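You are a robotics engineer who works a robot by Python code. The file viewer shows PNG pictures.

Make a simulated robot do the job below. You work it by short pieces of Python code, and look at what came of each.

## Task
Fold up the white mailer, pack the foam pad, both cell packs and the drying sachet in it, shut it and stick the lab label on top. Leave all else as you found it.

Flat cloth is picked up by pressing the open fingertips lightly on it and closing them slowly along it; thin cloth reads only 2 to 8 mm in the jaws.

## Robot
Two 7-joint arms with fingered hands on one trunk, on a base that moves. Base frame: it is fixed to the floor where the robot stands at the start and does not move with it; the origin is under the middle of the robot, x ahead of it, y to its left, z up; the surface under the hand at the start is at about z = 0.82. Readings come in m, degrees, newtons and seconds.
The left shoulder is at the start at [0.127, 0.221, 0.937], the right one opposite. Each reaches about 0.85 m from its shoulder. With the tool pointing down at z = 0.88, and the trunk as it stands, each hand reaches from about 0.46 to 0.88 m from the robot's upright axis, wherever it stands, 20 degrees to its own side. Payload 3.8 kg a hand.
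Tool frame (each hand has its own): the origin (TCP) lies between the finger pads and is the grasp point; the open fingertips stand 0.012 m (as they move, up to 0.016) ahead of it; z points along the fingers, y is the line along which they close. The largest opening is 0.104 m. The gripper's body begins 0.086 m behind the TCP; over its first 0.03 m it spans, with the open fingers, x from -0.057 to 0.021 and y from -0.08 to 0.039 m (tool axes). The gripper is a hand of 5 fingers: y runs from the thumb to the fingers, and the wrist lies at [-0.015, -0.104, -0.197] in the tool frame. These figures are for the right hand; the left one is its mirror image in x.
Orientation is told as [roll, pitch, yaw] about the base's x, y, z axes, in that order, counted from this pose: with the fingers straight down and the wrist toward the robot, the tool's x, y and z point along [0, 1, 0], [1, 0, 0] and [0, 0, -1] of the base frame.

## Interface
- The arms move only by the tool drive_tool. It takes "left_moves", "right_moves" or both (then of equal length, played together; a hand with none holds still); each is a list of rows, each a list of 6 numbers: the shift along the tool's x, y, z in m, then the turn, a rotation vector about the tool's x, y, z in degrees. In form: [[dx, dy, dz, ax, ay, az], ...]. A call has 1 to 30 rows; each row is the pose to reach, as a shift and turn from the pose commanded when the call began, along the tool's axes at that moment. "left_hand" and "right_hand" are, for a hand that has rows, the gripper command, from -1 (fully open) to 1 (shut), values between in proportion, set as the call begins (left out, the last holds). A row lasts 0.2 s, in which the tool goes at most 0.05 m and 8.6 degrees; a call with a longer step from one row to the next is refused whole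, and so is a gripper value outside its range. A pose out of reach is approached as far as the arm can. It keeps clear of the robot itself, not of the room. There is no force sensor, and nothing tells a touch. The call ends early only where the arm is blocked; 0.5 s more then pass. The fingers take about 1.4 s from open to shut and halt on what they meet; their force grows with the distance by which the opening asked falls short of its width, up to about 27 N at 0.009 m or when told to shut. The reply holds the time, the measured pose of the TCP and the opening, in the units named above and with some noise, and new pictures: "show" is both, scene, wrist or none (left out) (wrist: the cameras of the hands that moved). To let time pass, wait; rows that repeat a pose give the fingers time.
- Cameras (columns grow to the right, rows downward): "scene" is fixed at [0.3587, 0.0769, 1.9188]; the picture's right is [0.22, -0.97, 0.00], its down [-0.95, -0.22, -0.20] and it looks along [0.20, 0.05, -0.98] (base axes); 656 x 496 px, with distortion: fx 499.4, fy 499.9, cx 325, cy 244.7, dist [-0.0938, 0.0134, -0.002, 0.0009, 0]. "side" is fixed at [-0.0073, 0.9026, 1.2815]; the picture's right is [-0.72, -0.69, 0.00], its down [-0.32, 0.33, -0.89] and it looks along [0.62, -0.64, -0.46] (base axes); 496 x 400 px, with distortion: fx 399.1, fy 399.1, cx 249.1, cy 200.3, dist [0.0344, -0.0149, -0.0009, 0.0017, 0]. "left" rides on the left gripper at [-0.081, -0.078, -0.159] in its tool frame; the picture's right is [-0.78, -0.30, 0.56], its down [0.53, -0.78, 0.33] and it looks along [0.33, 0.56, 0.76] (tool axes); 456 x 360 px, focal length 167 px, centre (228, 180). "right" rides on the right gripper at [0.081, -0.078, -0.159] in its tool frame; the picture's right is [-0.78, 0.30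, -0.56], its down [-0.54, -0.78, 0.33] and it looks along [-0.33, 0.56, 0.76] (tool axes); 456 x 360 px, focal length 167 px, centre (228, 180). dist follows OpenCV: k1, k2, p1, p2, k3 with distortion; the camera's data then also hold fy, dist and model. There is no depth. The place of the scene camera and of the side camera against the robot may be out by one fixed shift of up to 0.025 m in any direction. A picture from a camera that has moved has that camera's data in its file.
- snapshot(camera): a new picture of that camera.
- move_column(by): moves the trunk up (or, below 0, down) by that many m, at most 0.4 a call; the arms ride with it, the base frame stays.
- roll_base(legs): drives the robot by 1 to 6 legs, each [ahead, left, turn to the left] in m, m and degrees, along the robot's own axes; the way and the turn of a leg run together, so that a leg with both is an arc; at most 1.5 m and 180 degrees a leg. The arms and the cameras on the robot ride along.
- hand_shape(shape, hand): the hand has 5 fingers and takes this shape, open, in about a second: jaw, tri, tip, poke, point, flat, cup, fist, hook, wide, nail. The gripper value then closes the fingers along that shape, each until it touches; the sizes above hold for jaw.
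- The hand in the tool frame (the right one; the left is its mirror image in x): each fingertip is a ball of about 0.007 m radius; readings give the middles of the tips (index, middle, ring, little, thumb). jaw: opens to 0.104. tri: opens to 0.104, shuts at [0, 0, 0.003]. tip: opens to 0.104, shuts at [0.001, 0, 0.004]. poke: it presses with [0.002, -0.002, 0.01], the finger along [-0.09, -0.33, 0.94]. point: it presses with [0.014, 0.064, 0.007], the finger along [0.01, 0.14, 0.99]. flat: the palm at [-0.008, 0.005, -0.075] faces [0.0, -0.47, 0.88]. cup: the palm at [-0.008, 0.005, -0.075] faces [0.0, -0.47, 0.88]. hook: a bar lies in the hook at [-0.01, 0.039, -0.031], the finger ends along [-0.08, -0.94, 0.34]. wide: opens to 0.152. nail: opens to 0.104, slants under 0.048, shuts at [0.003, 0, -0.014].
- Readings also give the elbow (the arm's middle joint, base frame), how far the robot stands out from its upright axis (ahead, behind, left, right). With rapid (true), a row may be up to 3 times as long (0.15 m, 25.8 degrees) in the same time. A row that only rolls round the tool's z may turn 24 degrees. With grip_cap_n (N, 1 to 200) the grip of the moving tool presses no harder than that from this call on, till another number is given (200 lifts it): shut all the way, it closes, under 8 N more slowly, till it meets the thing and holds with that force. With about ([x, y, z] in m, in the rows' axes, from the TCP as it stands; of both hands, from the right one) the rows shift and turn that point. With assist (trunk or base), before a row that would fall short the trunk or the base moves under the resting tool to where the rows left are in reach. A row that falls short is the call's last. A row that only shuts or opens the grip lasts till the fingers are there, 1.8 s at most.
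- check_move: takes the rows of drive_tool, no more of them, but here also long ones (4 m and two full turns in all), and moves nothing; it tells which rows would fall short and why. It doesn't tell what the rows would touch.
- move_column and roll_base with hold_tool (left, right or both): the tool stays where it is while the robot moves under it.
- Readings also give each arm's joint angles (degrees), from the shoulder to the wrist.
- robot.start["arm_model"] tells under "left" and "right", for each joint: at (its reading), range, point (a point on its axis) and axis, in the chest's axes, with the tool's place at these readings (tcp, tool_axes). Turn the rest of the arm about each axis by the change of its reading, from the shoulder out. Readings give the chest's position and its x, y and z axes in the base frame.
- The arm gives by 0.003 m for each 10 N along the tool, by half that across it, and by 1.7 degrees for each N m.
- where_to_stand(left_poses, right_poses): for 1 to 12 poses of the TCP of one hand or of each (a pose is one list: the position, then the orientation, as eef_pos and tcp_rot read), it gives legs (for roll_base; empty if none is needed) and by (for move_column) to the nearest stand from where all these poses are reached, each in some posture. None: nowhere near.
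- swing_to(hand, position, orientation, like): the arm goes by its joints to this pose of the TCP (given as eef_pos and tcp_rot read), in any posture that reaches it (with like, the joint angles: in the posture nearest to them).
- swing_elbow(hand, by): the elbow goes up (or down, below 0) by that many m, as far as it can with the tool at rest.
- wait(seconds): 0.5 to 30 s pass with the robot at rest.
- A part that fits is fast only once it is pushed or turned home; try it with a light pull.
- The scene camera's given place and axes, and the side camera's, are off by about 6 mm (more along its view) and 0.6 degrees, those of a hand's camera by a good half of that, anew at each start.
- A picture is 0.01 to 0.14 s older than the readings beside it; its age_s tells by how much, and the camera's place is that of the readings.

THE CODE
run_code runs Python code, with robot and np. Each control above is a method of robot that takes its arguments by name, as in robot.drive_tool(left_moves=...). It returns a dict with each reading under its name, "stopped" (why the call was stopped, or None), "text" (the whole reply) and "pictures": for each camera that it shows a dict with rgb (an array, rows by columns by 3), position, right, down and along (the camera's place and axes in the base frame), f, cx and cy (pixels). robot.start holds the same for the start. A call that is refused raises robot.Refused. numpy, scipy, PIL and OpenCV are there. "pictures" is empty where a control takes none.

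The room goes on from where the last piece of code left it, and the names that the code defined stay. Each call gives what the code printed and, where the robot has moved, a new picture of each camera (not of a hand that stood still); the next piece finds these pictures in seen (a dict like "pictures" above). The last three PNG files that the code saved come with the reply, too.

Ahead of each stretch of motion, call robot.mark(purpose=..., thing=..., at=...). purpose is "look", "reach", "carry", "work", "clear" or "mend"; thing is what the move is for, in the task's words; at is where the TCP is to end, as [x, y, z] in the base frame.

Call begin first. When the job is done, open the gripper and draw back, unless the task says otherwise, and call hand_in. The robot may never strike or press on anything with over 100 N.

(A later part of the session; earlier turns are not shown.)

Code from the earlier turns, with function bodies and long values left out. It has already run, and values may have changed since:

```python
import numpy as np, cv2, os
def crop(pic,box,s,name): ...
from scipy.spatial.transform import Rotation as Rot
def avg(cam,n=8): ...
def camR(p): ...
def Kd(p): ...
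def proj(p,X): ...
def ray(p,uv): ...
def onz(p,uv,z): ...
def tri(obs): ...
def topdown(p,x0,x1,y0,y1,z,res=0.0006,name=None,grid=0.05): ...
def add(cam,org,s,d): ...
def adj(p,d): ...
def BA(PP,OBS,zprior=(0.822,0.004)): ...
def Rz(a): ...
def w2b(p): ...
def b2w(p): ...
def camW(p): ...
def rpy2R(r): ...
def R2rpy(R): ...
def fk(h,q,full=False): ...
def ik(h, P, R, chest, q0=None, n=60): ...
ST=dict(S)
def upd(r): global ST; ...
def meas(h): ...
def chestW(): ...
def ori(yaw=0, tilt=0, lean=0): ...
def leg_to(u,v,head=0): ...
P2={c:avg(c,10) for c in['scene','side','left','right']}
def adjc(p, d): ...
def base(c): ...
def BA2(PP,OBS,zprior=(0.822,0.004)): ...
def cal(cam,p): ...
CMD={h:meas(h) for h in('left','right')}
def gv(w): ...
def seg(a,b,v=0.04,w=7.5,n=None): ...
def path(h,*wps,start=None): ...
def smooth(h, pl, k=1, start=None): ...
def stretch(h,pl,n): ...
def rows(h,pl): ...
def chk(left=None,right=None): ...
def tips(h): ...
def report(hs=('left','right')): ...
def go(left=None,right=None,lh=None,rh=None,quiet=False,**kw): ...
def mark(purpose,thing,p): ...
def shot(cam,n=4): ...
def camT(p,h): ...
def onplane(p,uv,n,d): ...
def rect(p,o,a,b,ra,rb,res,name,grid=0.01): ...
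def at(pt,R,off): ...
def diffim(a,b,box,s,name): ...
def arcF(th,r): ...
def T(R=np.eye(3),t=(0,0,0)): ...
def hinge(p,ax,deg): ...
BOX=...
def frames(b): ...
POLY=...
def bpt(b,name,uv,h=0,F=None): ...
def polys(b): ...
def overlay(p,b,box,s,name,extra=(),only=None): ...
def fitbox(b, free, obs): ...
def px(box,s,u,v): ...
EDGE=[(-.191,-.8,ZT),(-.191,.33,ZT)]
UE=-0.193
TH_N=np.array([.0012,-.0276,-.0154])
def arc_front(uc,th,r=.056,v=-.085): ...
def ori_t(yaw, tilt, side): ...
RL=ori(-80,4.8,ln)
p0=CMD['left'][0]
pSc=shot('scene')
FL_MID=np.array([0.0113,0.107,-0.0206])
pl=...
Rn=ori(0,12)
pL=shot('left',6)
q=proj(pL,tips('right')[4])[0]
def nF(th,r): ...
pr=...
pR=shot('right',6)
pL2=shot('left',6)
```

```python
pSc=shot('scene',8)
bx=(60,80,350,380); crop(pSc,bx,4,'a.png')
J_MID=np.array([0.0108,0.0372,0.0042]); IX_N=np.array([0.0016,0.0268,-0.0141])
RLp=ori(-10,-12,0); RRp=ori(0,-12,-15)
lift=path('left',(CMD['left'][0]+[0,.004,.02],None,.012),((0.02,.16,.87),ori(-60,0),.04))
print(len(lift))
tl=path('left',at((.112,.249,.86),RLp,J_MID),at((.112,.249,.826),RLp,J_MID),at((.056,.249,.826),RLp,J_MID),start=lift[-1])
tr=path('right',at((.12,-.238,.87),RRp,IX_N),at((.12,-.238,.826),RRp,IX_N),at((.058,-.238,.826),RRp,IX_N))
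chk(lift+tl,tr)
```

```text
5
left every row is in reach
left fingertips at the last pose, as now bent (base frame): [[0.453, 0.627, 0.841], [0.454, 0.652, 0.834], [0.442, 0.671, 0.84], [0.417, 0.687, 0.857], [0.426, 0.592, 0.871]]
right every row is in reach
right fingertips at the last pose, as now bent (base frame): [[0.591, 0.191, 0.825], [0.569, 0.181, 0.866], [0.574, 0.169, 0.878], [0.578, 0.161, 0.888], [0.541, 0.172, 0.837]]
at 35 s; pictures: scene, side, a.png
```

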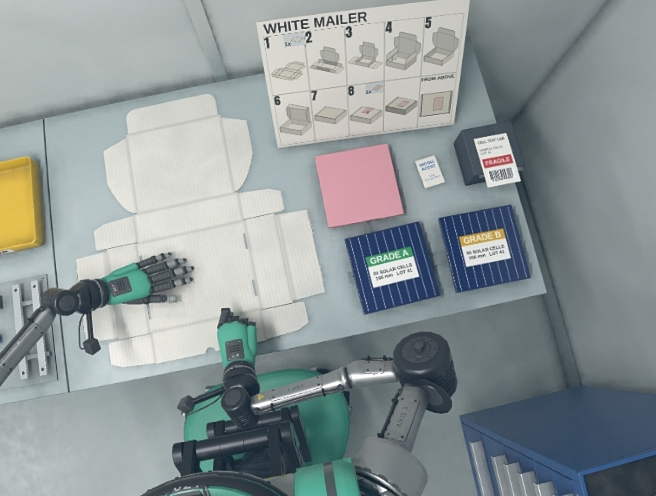

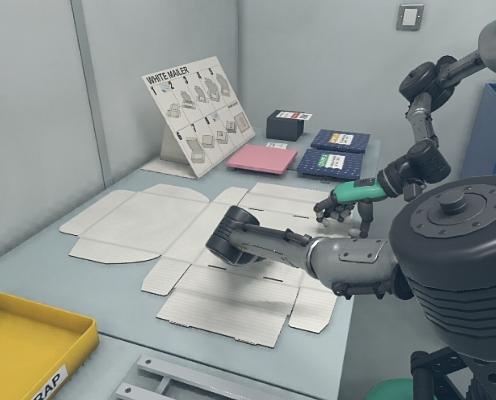

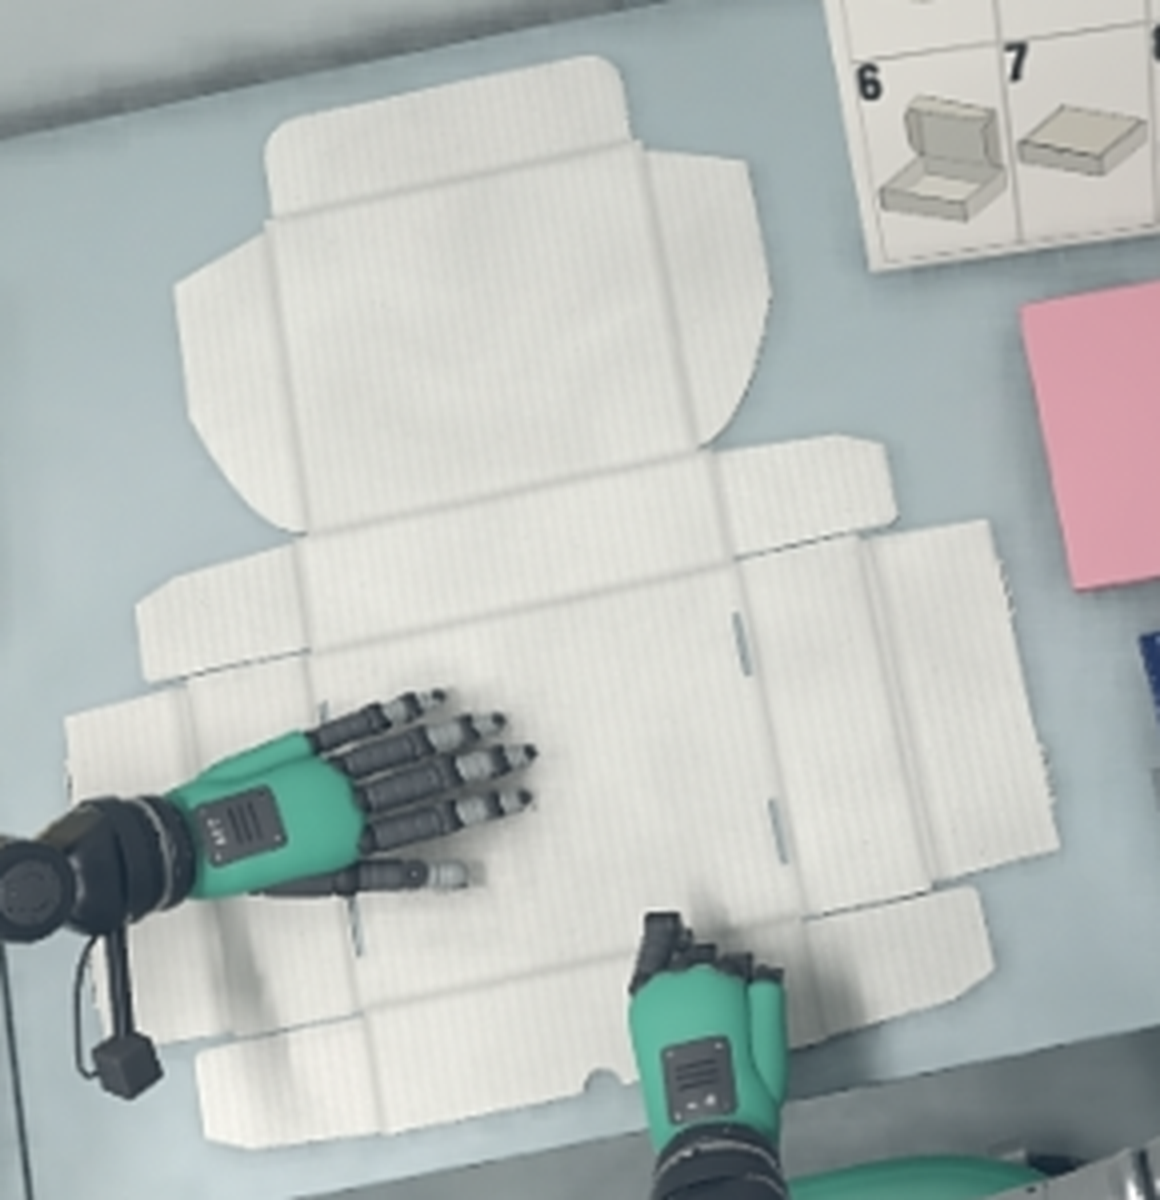

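```python
BOX=fitbox(BOX,['u','v','yaw'],[(pSc,'iR',(.096,-.2685),px(bx,4,988,521)),(pSc,'iR',(-.096,-.2685),px(bx,4,1060,848)),(pSc,'iL',(.096,.2685),px(bx,4,65,717)),(pSc,'dL',(.3426,.1748),px(bx,4,174,286)),(pSc,'dR',(.3426,-.1748),px(bx,4,746,160))])
eL=bpt(BOX,'iL',(.0972,.245)); eR=bpt(BOX,'iR',(.0972,-.238)); print(eL,eR)
pr1=smooth('right',path('right',(CMD['right'][0]+[.01,-.01,.03],None,.02),((-.03,-.15,.89),ori(0,2,-6),.04)))
mark('mend','white mailer: reach behind its side panels',lift[-1][0])
go(smooth('left',lift),stretch('right',pr1,len(lift)),quiet=True)
upd(robot.hand_shape(shape='jaw',hand='left'))
tl=smooth('left',path('left',at((eL[0]+.016,eL[1]+.004,.855),RLp,J_MID)+(.04,7),at((eL[0]+.014,eL[1]+.004,.834),RLp,J_MID)+(.008,)))
tr=smooth('right',path('right',at((eR[0]+.018,eR[1],.86),RRp,IX_N)+(.04,7),at((eR[0]+.016,eR[1],.833),RRp,IX_N)+(.008,)))
n=max(len(tl),len(tr)); tl=stretch('left',tl,n); tr=stretch('right',tr,n)
tl+=path('left',(tl[-1][0]+[0,0,-.0065],None,.0035),start=tl[-1]); tr+=path('right',(tr[-1][0]+[0,0,-.0065],None,.0035),start=tr[-1])
mark('mend','white mailer: reach behind its side panels',tr[-1][0])
go(tl,tr,lh=gv(.06)); print(tips('left').round(4))
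pR=shot('right'); pL=shot('left'); crop(pL,(130,100,330,300),5,'a.png'); crop(pR,(130,100,330,300),5,'b.png')
```

```text
{'u': 0.0042, 'v': 0.0015, 'yaw': 0.7261} res [-0.2 -0.6  0.   0.2  0.   0.1 -0.  -0.1  0.3  0.4]
[0.09825924 0.24767393 0.8222    ] [ 0.10437966 -0.23528729  0.8222    ]
t 40.6
left at [0.0762 0.2476 0.8398] off mm [0.8 0.4 0.5] deg [-0.  -0.2 -0.1] w 0.0598 q [74.5, 51.5, -92.9, 83.4, 66.6, -48.6, 30.9] elb [-0.25  0.42  1.16]
   tips tool [-0.0058, 0.0368, 0.0042] [0.0004, -0.0374, 0.0032] W [[0.1098, 0.2357, 0.8282], [0.0396, 0.2545, 0.8443]]
right at [ 0.0911 -0.2381  0.8186] off mm [-0.1  0.9 -0.4] deg [ 0.2  0.  -0. ] w 0.04 q [69.8, 37.3, -88.8, 77.1, 44.1, -65.8, 49.1] elb [-0.22 -0.38  1.13]
   tips tool [0.0017, 0.0266, -0.0135] [0.0024, -0.0268, -0.0147] W [[0.12, -0.2345, 0.8256], [0.068, -0.2307, 0.8373]]
[[0.1098 0.2357 0.8282]
 [0.1128 0.2514 0.828 ]
 [0.1176 0.2671 0.8315]
 [0.1249 0.2818 0.8445]
 [0.0396 0.2545 0.8443]]
at 41 s; pictures: scene, right, left, side, a.png, b.png
```

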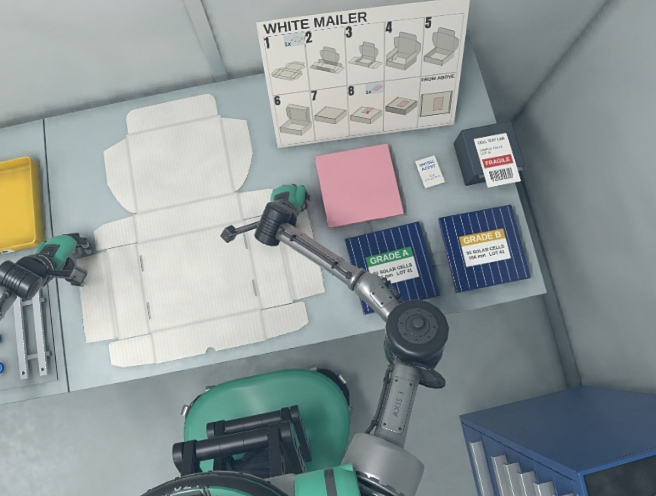

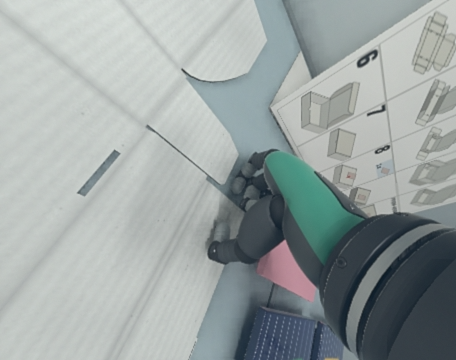

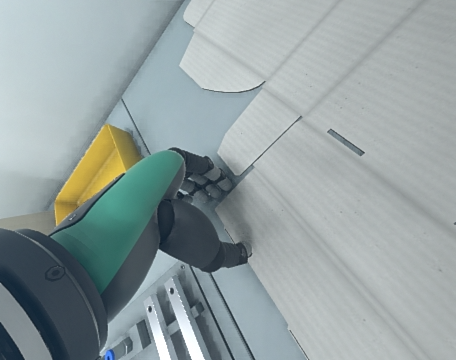

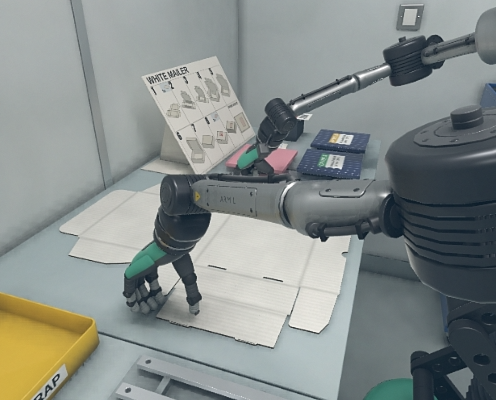

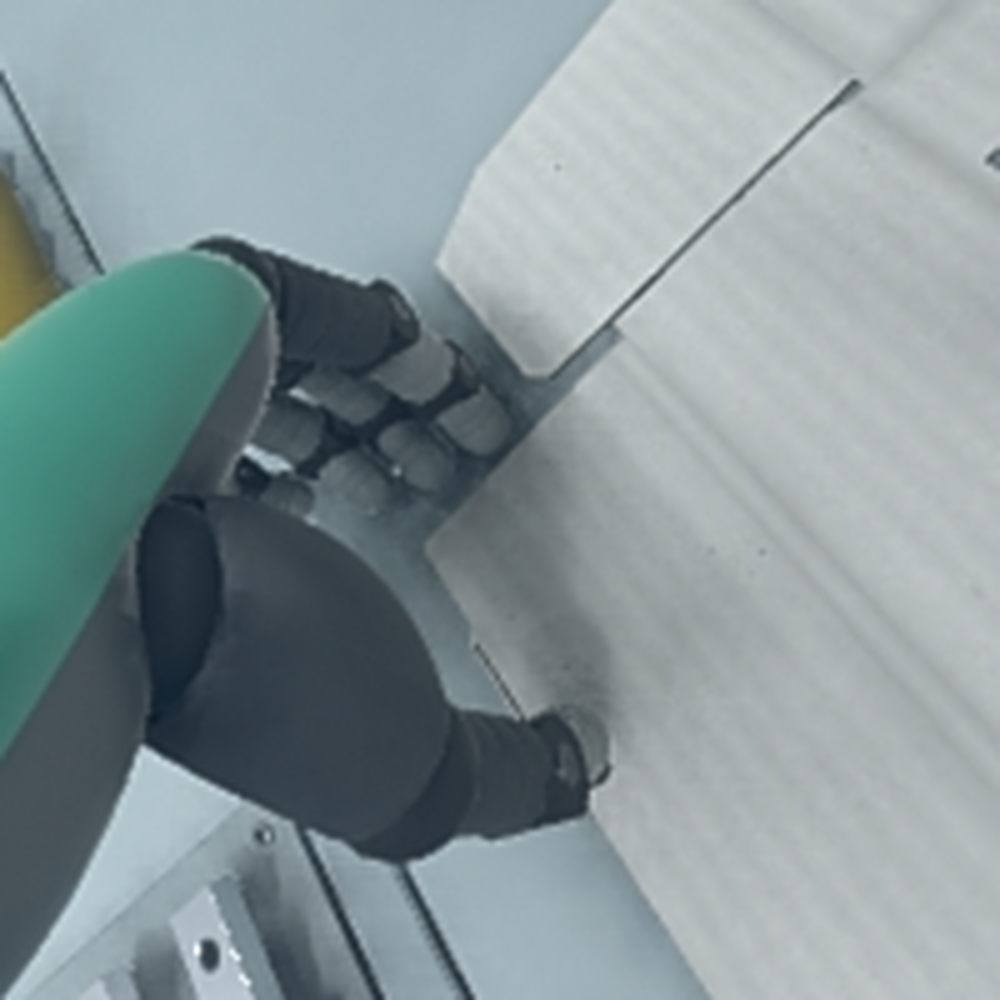

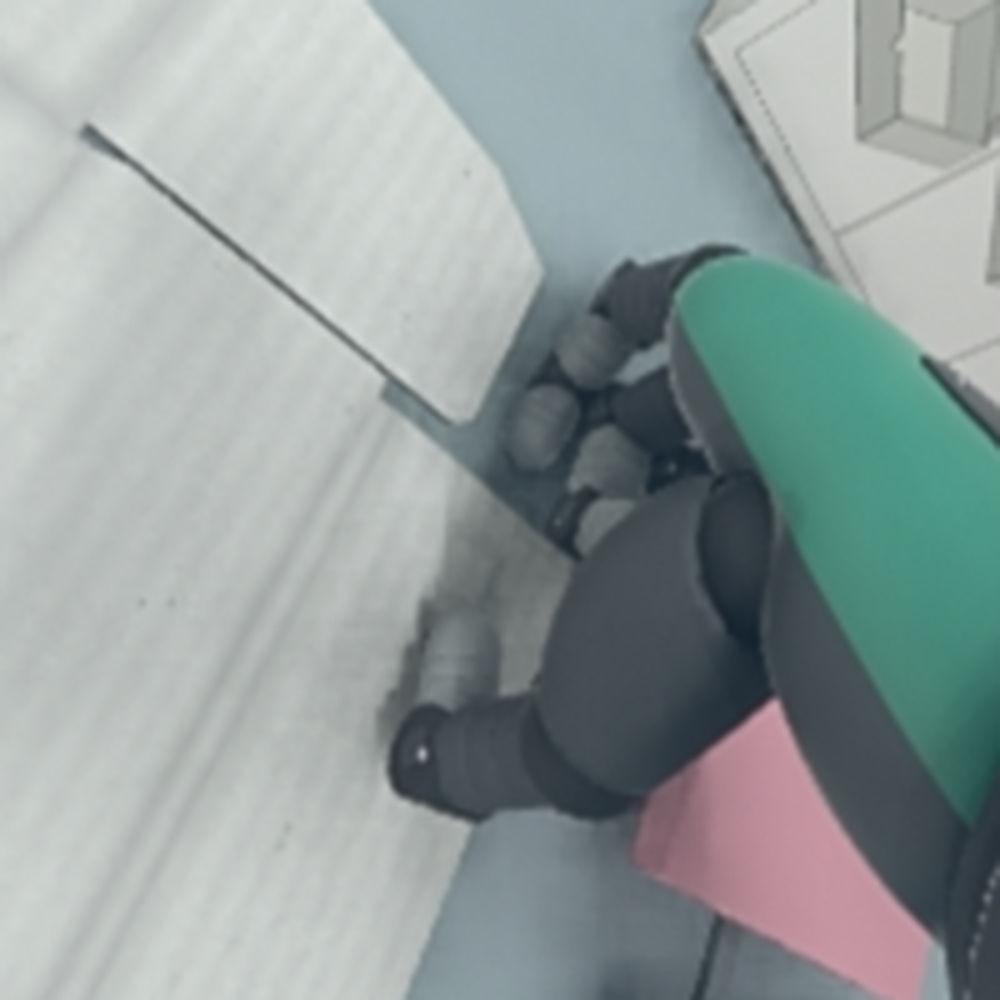

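```python
pS=shot('side'); pSc=shot('scene')
ex=[[(u,v,z) for u,v,z in((-.30,.12,.82),(-.30,-.12,.82))],[(-.35,.12,.82),(-.35,-.12,.82)],[(-.40,.12,.82),(-.40,-.12,.82)],[(-.35,.1,.6),(-.35,.1,1.0)]]
s2=cal('side',P2['side'])
overlay(s2,None,(330,130,496,400),4,'a.png',ex); overlay(pSc,None,(140,350,380,496),5,'b.png',ex)
```

```text
at 41 s; pictures: a.png, b.png
```

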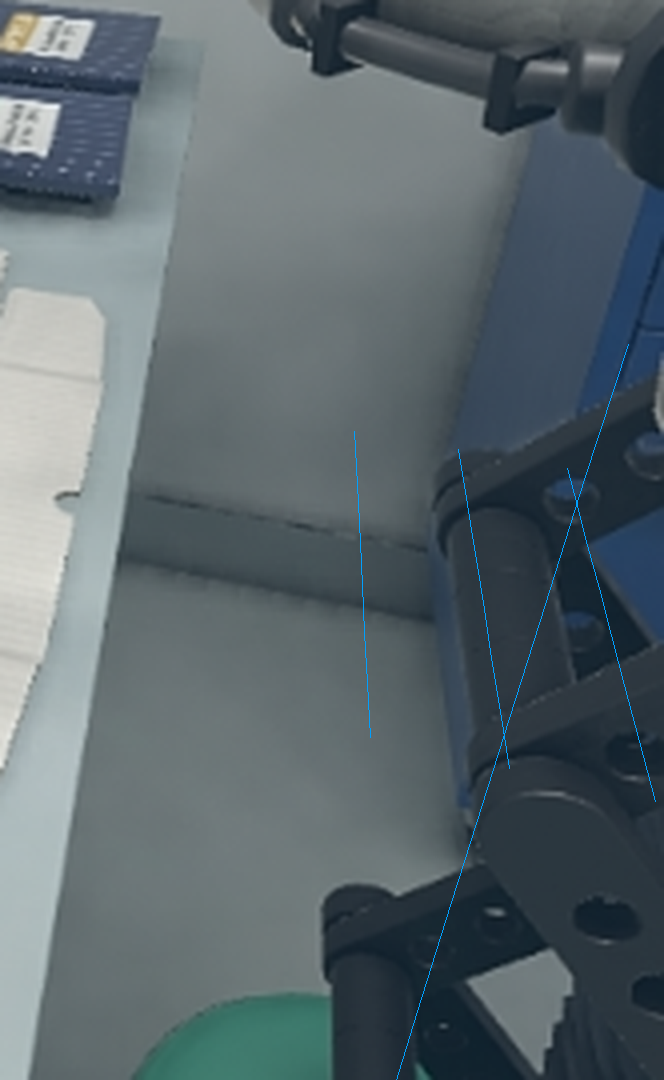

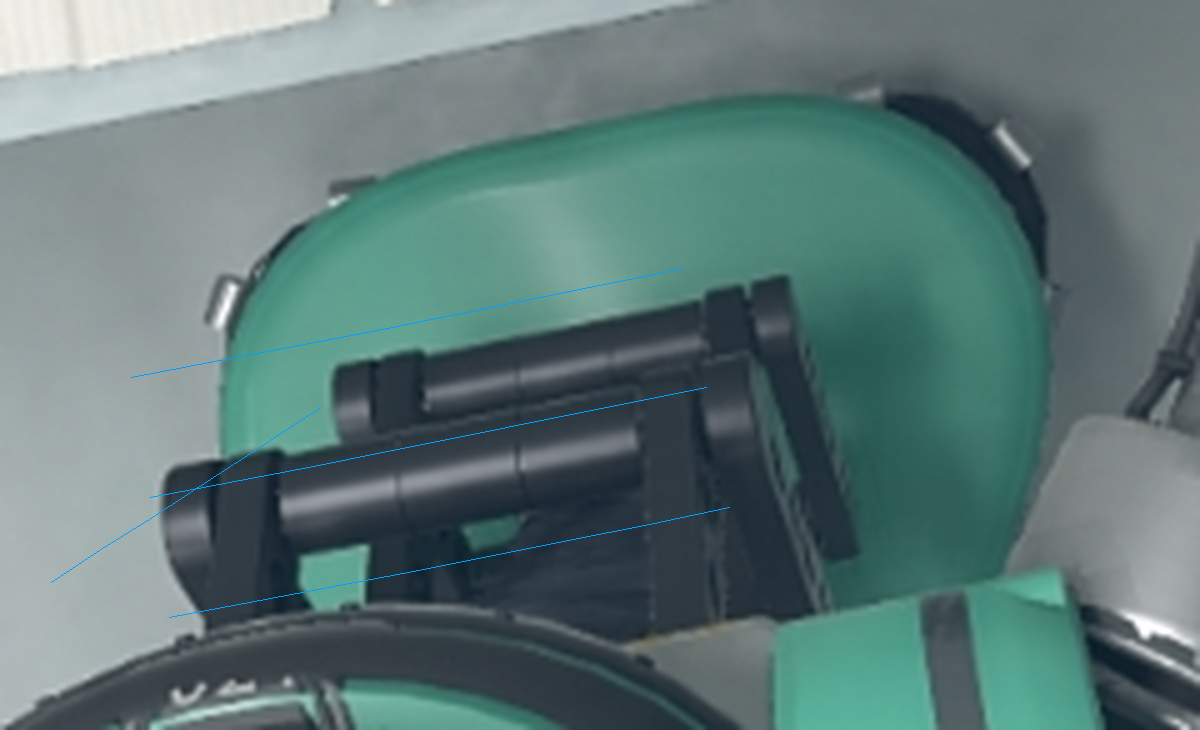

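```python
pl0=CMD['left'][0]+[0,0,-.0015]; pr0=CMD['right'][0]+[0,0,-.0015]
pl=path('left',(pl0,None,1,7,1),(pl0+[-.036,0,0],None,1,7,5)); pr=path('right',(pr0,None,1,7,1),(pr0+[-.042,0,0],None,1,7,5))
mark('work','white mailer: pull it over the bench edge',pr[-1][0])
go(pl,pr)
pR=shot('right'); pL=shot('left'); crop(pL,(130,100,330,300),4,'a.png'); crop(pR,(130,100,330,300),4,'b.png')
```

```text
t 42.3
left at [0.0402 0.2471 0.8388] off mm [ 0.8 -0.1  1. ] deg [-0.1 -0.5 -0.2] w 0.0593 q [72.8, 57.2, -93.3, 93.0, 61.5, -48.8, 36.7] elb [-0.28  0.44  1.17]
   tips tool [-0.0056, 0.0356, 0.004] [0.0004, -0.0374, 0.0032] W [[0.0728, 0.2356, 0.8278], [0.0036, 0.2541, 0.8431]]
right at [ 0.0499 -0.2362  0.8203] off mm [0.7 2.7 2.8] deg [-0.  -0.5  0.2] w 0.0397 q [68.4, 43.3, -90.1, 88.9, 40.8, -68.3, 55.1] elb [-0.24 -0.41  1.14]
   tips tool [0.0012, 0.0268, -0.013] [0.0014, -0.0274, -0.0144] W [[0.0788, -0.2331, 0.8271], [0.0259, -0.2299, 0.8388]]
at 42 s; pictures: scene, right, left, side, a.png, b.png
```

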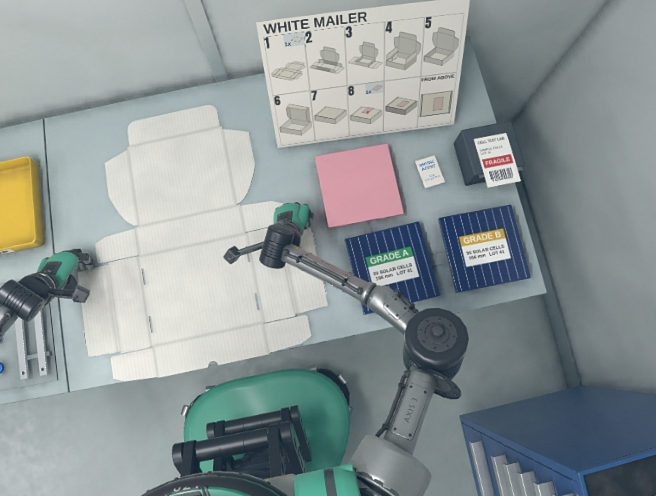

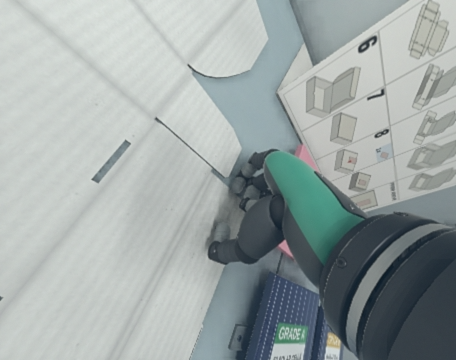

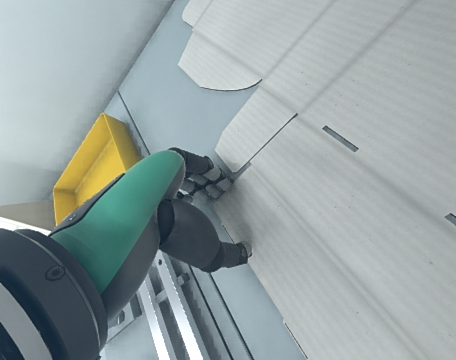

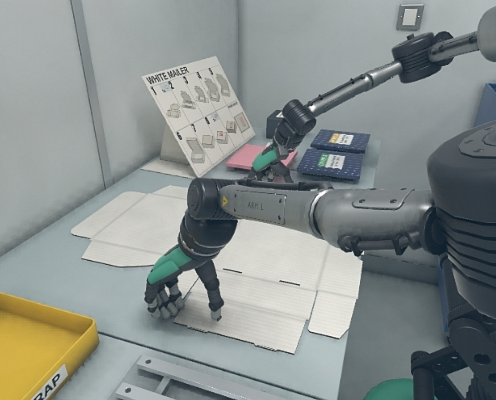

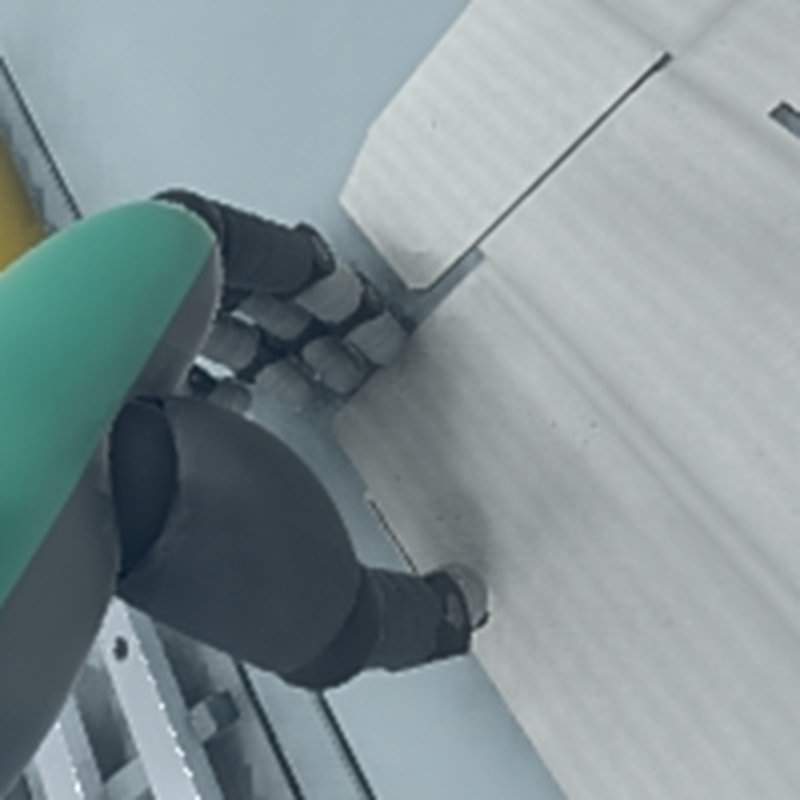

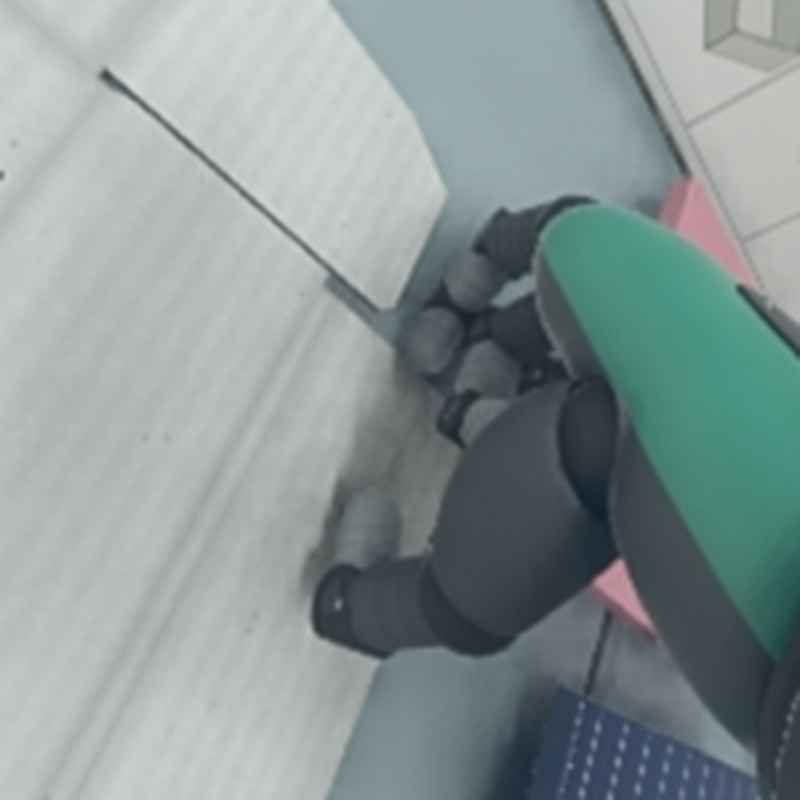

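```python
pl=path('left',(CMD['left'][0]+[-.112,0,0],None,.014)); pr=path('right',(CMD['right'][0]+[-.112,0,.0005],None,.014))
mark('work','white mailer: pull it over the bench edge',pr[-1][0])
go(pl,pr)
pR=shot('right'); pL=shot('left'); pSc=shot('scene',6); pS=shot('side')
BOX.update(u=-.138,v=0,yaw=0); bx=(70,130,370,450)
overlay(pSc,BOX,bx,3.6,'a.png',[EDGE]); overlay(pL,BOX,(100,0,456,360),3,'b.png',[EDGE]); overlay(pR,BOX,(0,0,356,360),3,'c.png',[EDGE])
```

```text
t 44.7
left at [-0.0706  0.2465  0.8404] off mm [ 2.  -0.7  2.6] deg [-0.1 -0.5 -0.3] w 0.0602 q [67.2, 73.3, -93.9, 118.0, 48.2, -50.2, 49.9] elb [-0.35  0.48  1.19]
   tips tool [-0.006, 0.0368, 0.0047] [0.0004, -0.0374, 0.0032] W [[-0.0371, 0.2343, 0.8285], [-0.1072, 0.2535, 0.8447]]
right at [-0.0597 -0.2382  0.8195] off mm [3.  0.7 1.5] deg [-0.  -0.6  0.1] w 0.0409 q [63.8, 56.4, -92.9, 114.0, 32.4, -74.7, 67.4] elb [-0.29 -0.45  1.14]
   tips tool [0.0011, 0.027, -0.0144] [0.0014, -0.0274, -0.0144] W [[-0.0304, -0.2349, 0.8277], [-0.0837, -0.2318, 0.838]]
at 45 s; pictures: scene, right, left, side, a.png, b.png, c.png
```

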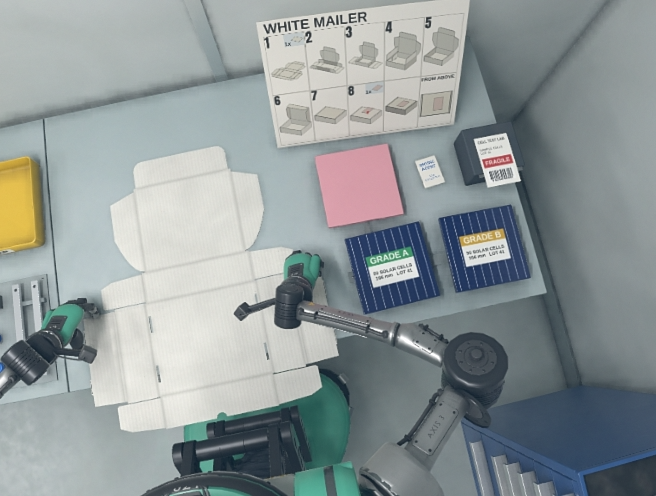

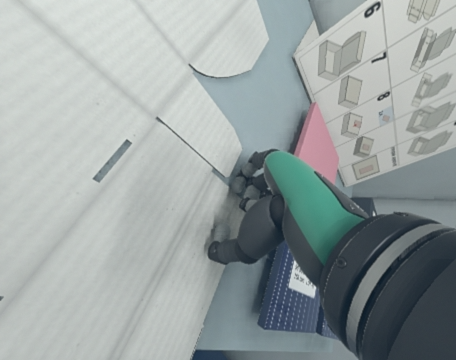

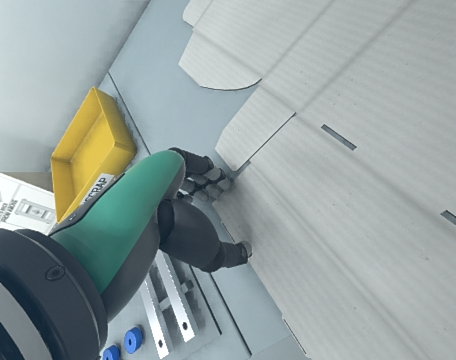

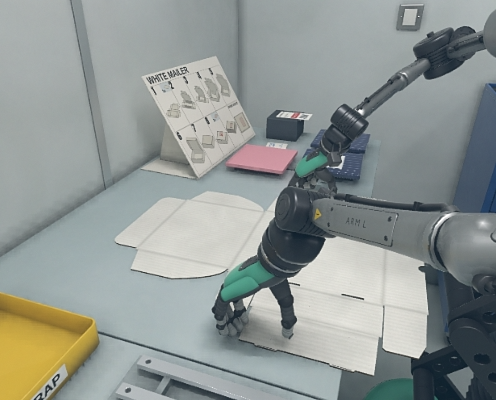

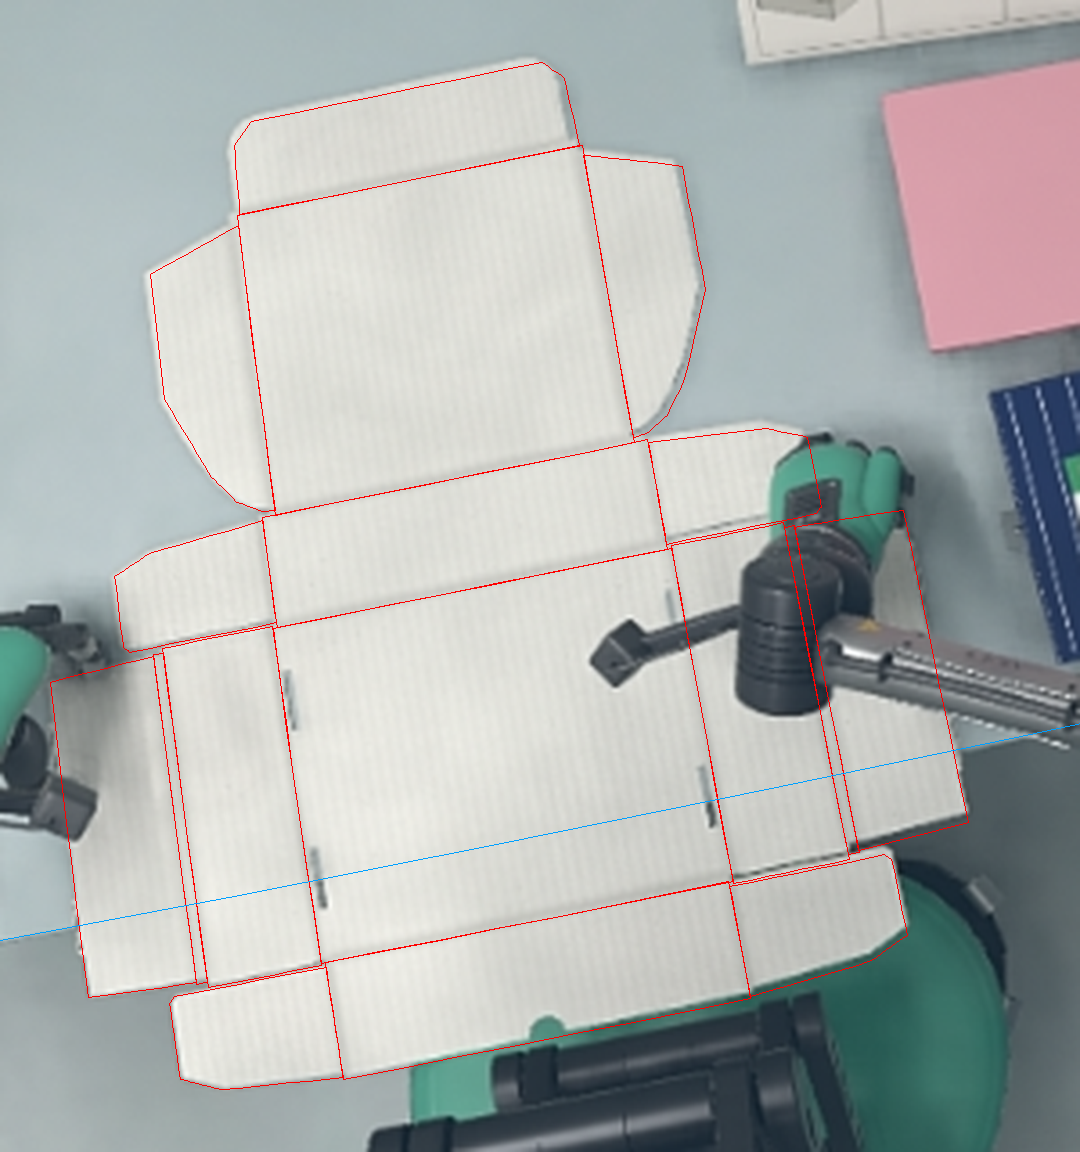

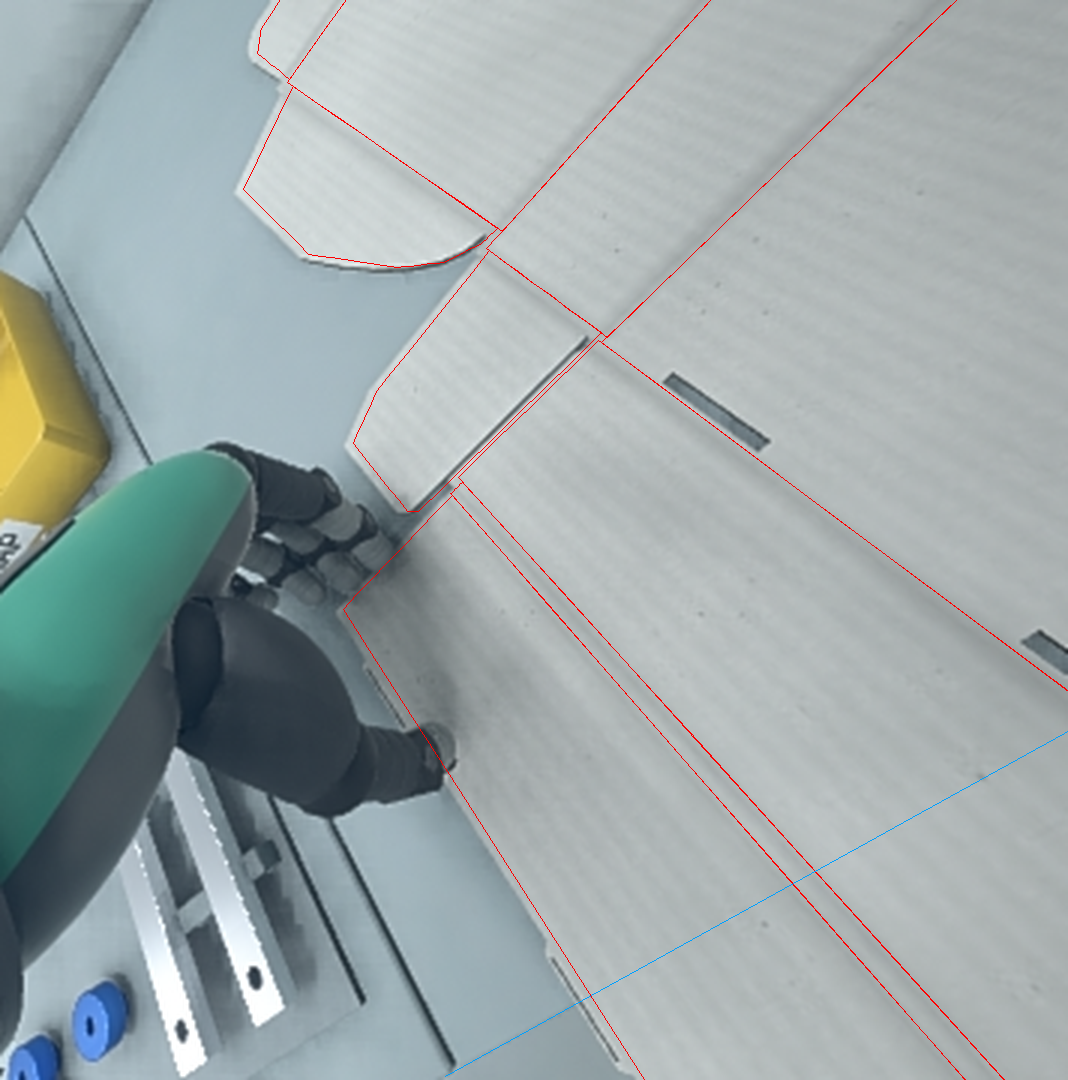

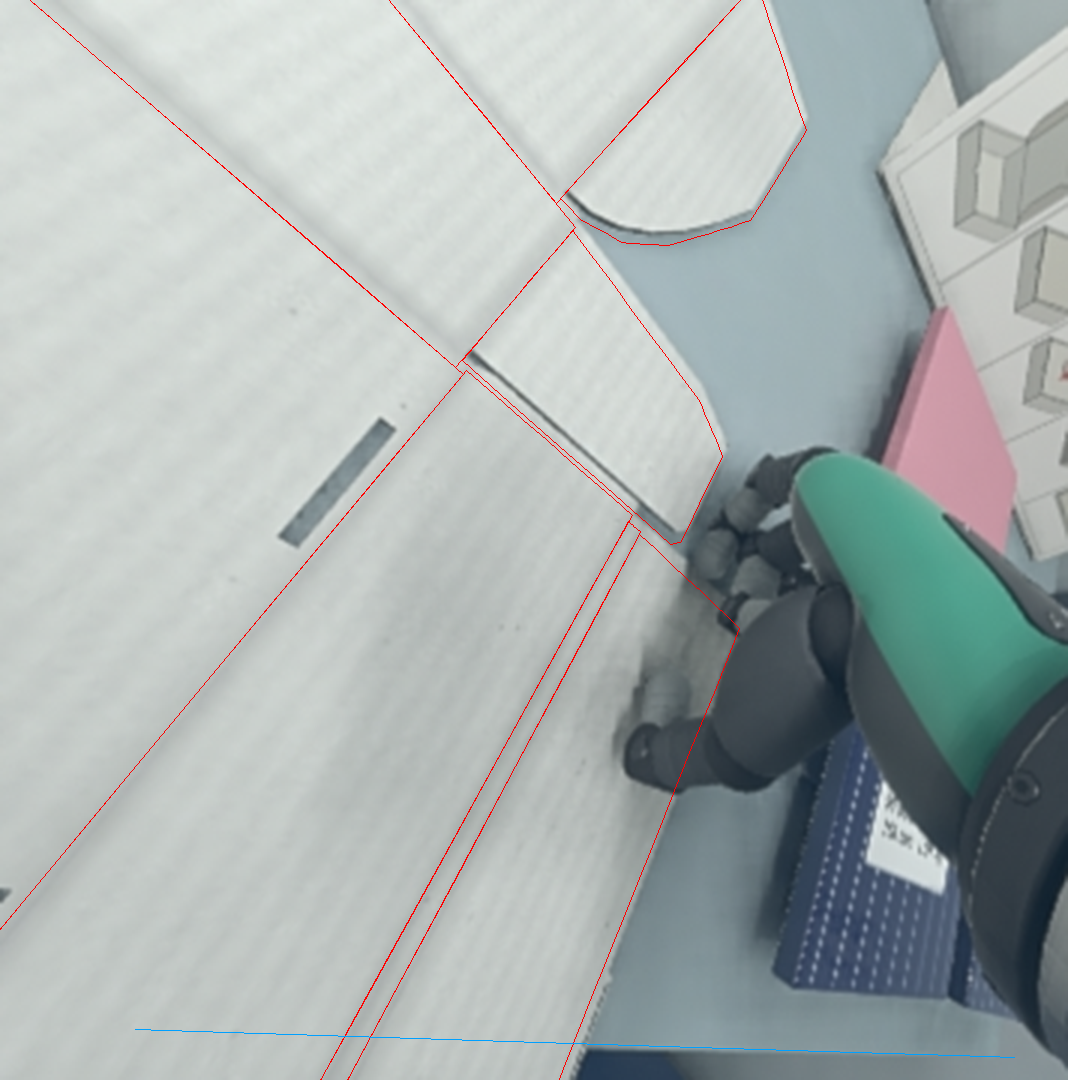

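```python
BOX.update(u=-.136,v=.002,yaw=.2); ZT=.8197; ZB=.8215; BOX['z']=ZB
def caps(shape,w=None):
    # rough capsules (a,b,r,name) of the right hand in the tool frame
    C=[]
    def chain(P,rs,n):
        for a,b,r in zip(P[:-1],P[1:],rs): C.append((np.array(a,float),np.array(b,float),r,n))
    for x in(.008,-.016,-.042): chain([(x*.7-.004,-.04,-.112),(x,.022,-.078)],[.015],'palm')
    chain([(-.015,-.048,-.122),(-.015,-.104,-.197)],[.038],'wrist'); chain([(.081,-.078,-.159),(-.015,-.08,-.165)],[.01],'cam'); chain([(.081,-.08,-.162),(.085,-.085,-.17)],[.02],'cam')
    M=[(.012,.026,-.075),(-.009,.028,-.074),(-.029,.026,-.075),(-.047,.02,-.08)]
    def finger(m,t,L,n,dist=None):
        m=np.array(m); t=np.array(t); d=t-m; l=np.linalg.norm(d); e=d/l; nn=np.array([0,e[2],-e[1]]); h=np.sqrt(max(L*L-l*l,0))/2*.9
        chain([m,m+d*.52+nn*h,m+d*.8+nn*h*.62,t],[.009,.008,.007],n)
    def thumb(t,ip=None):
        t=np.array(t); mc=np.array([.001,-.022+t[1]*.5,-.058]) if ip is None else np.array([.001,-.051,-.06])
        ip=np.array(ip) if ip is not None else mc+(t-mc)*.55+[0,-.006,0]
        chain([(0,-.03,-.095),(0,(-.03+mc[1])/2+.003,-.072)],[.02],'thenar'); chain([mc,ip,t],[.0105,.0085],'thumb')
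    if shape in('jaw','tip'):
        y=w/2+.007; thumb((0,-y,.003)); finger(M[0],(.006 if shape=='jaw' else .001,y,.004),.091,'index')
        if shape=='jaw':
            finger(M[1],(-.011,y,.004),.097,'middle'); finger(M[2],(-.028,y,0),.09,'ring'); finger(M[3],(-.042,y+.002,-.013),.078,'little')
    if shape=='nail':
        thumb((.001,-.0276,-.0154),(.001,-.053,-.031)); chain([M[0],(.005,.053,-.042),(.003,.042,-.024),(.0016,.027,-.014)],[.009,.008,.007],'index')
    if shape in('nail','tip'):
        for m,x,dz in((M[1],-.009,0),(M[2],-.026,-.006),(M[3],-.04,-.012)): chain([m,(x,.033,-.031+dz),(x,.009,-.03+dz),(x,-.005,-.047+dz)],[.009,.008,.007],'curled')
    if shape=='flat':
        for m,t in zip(M,[(.012,.096,-.024),(-.011,.107,-.0205),(-.032,.096,-.022),(-.056,.075,-.035)]): chain([m,t],[.008],'finger')
        chain([(.01,-.03,-.095),(.02,-.005,-.08)],[.019],'thenar'); chain([(.025,.0,-.078),(.04,.057,-.047)],[.01],'thumb')
    return C
def hand_pts(h,pose,C):
    P=[];Rr=[];N=[]
    for a,b,r,n in C:
        k=max(2,int(np.linalg.norm(b-a)/.005)+1); P.append(np.linspace(a,b,k)); Rr+=[r]*k; N+=[n]*k
    P=np.concatenate(P)
    if h=='left': P=P*[-1,1,1]
    return pose[0]+P@pose[1].T,np.array(Rr),np.array(N)
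def dpoly(X,M,poly):
    L=(X-M[:3,3])@M[:3,:3]; poly=np.array(poly); A=poly; B=np.roll(poly,-1,0); q=L[:,None,:2]
    e=B-A; t=np.clip(((q-A)*e).sum(-1)/(e*e).sum(-1),0,1); d2=np.linalg.norm(q-A-t[...,None]*e,axis=-1).min(1)
    cr=e[:,0]*(q[...,1]-A[:,1])-e[:,1]*(q[...,0]-A[:,0]); ins=(cr>=0).all(1)|(cr<=0).all(1)
    d2[ins]=0; return np.hypot(d2,L[:,2]+.001)-.001
OBST={'foam':((.043,-.477,ZT),(.215,-.305,.853)),'A':((-.156,-.508,ZT),(.02,-.333,.851)),'B':((-.155,-.716,ZT),(.02,-.545,.851)),'disp':((.08,-.74,ZT),(.2,-.625,.90)),'table':((UE,-.75,.79),(.46,1.2,ZT))}
def clear(h,pose,C,b,thr=.006,obst=True,skip=()):
    X,r,N=hand_pts(h,pose,C); F=frames(b); out={}
    D={k:dpoly(X,F[k],p)-r for k,p in POLY.items() if k not in skip}
    if obst:
        for k,(lo,hi) in OBST.items(): D[k]=np.linalg.norm(np.maximum(np.maximum(np.array(lo)-X,X-np.array(hi)),0),axis=1)-r
    for k,d in D.items():
        for n in set(N[d<thr]): out[str(n)+'/'+k]=round(float(d[N==n].min()*1000))
    return out
def hh(pl,Cl,pr,Cr):
    A,ra,na=hand_pts('left',pl,Cl); B,rb,nb=hand_pts('right',pr,Cr); d=np.linalg.norm(A[:,None]-B[None],axis=-1)-ra[:,None]-rb[None]
    i,j=np.unravel_index(d.argmin(),d.shape); return round(float(d.min()*1000)),str(na[i]),str(nb[j])
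def capl(h,pose,C):
    m=np.array([-1,1,1] if h=='left' else [1,1,1]); return [[pose[0]+pose[1]@(a*m),pose[0]+pose[1]@(b*m)] for a,b,r,n in C]
def rot_about(pose,p,ax,deg):
    R=Rot.from_rotvec(np.asarray(ax,float)*np.radians(deg)).as_matrix(); p=np.asarray(p,float); return (p+R@(pose[0]-p),R@pose[1])
J_TH=np.array([0,-.0587,.002])
HOLD=at((-.227,.09,.8285),ori(-42,0),J_TH)
pl=smooth('left',path('left',(CMD['left'][0]+[.002,0,.025],None,.015),(HOLD[0]+[0,0,.025],HOLD[1],.04),(HOLD[0]+[0,0,.006],HOLD[1],.01)))
pl+=path('left',HOLD+(.003,),start=pl[-1])
rock=[rot_about(HOLD,(UE,0,ZT),(0,-1,0),a) for a in(3,7,11,15,18)]
chk(pl+rock)
ex=capl('left',meas('left'),caps('jaw',.06))+capl('right',meas('right'),caps('nail'))
overlay(pS,None,(190,90,400,360),4,'a.png',ex); overlay(pSc,None,(0,220,370,400),3.6,'b.png',ex)
```

```text
left every row is in reach
left fingertips at the last pose, as now bent (base frame): [[0.28, 0.335, 0.836], [0.285, 0.351, 0.84], [0.289, 0.365, 0.847], [0.291, 0.377, 0.863], [0.212, 0.363, 0.821]]
at 45 s; pictures: scene, side, a.png, b.png
```

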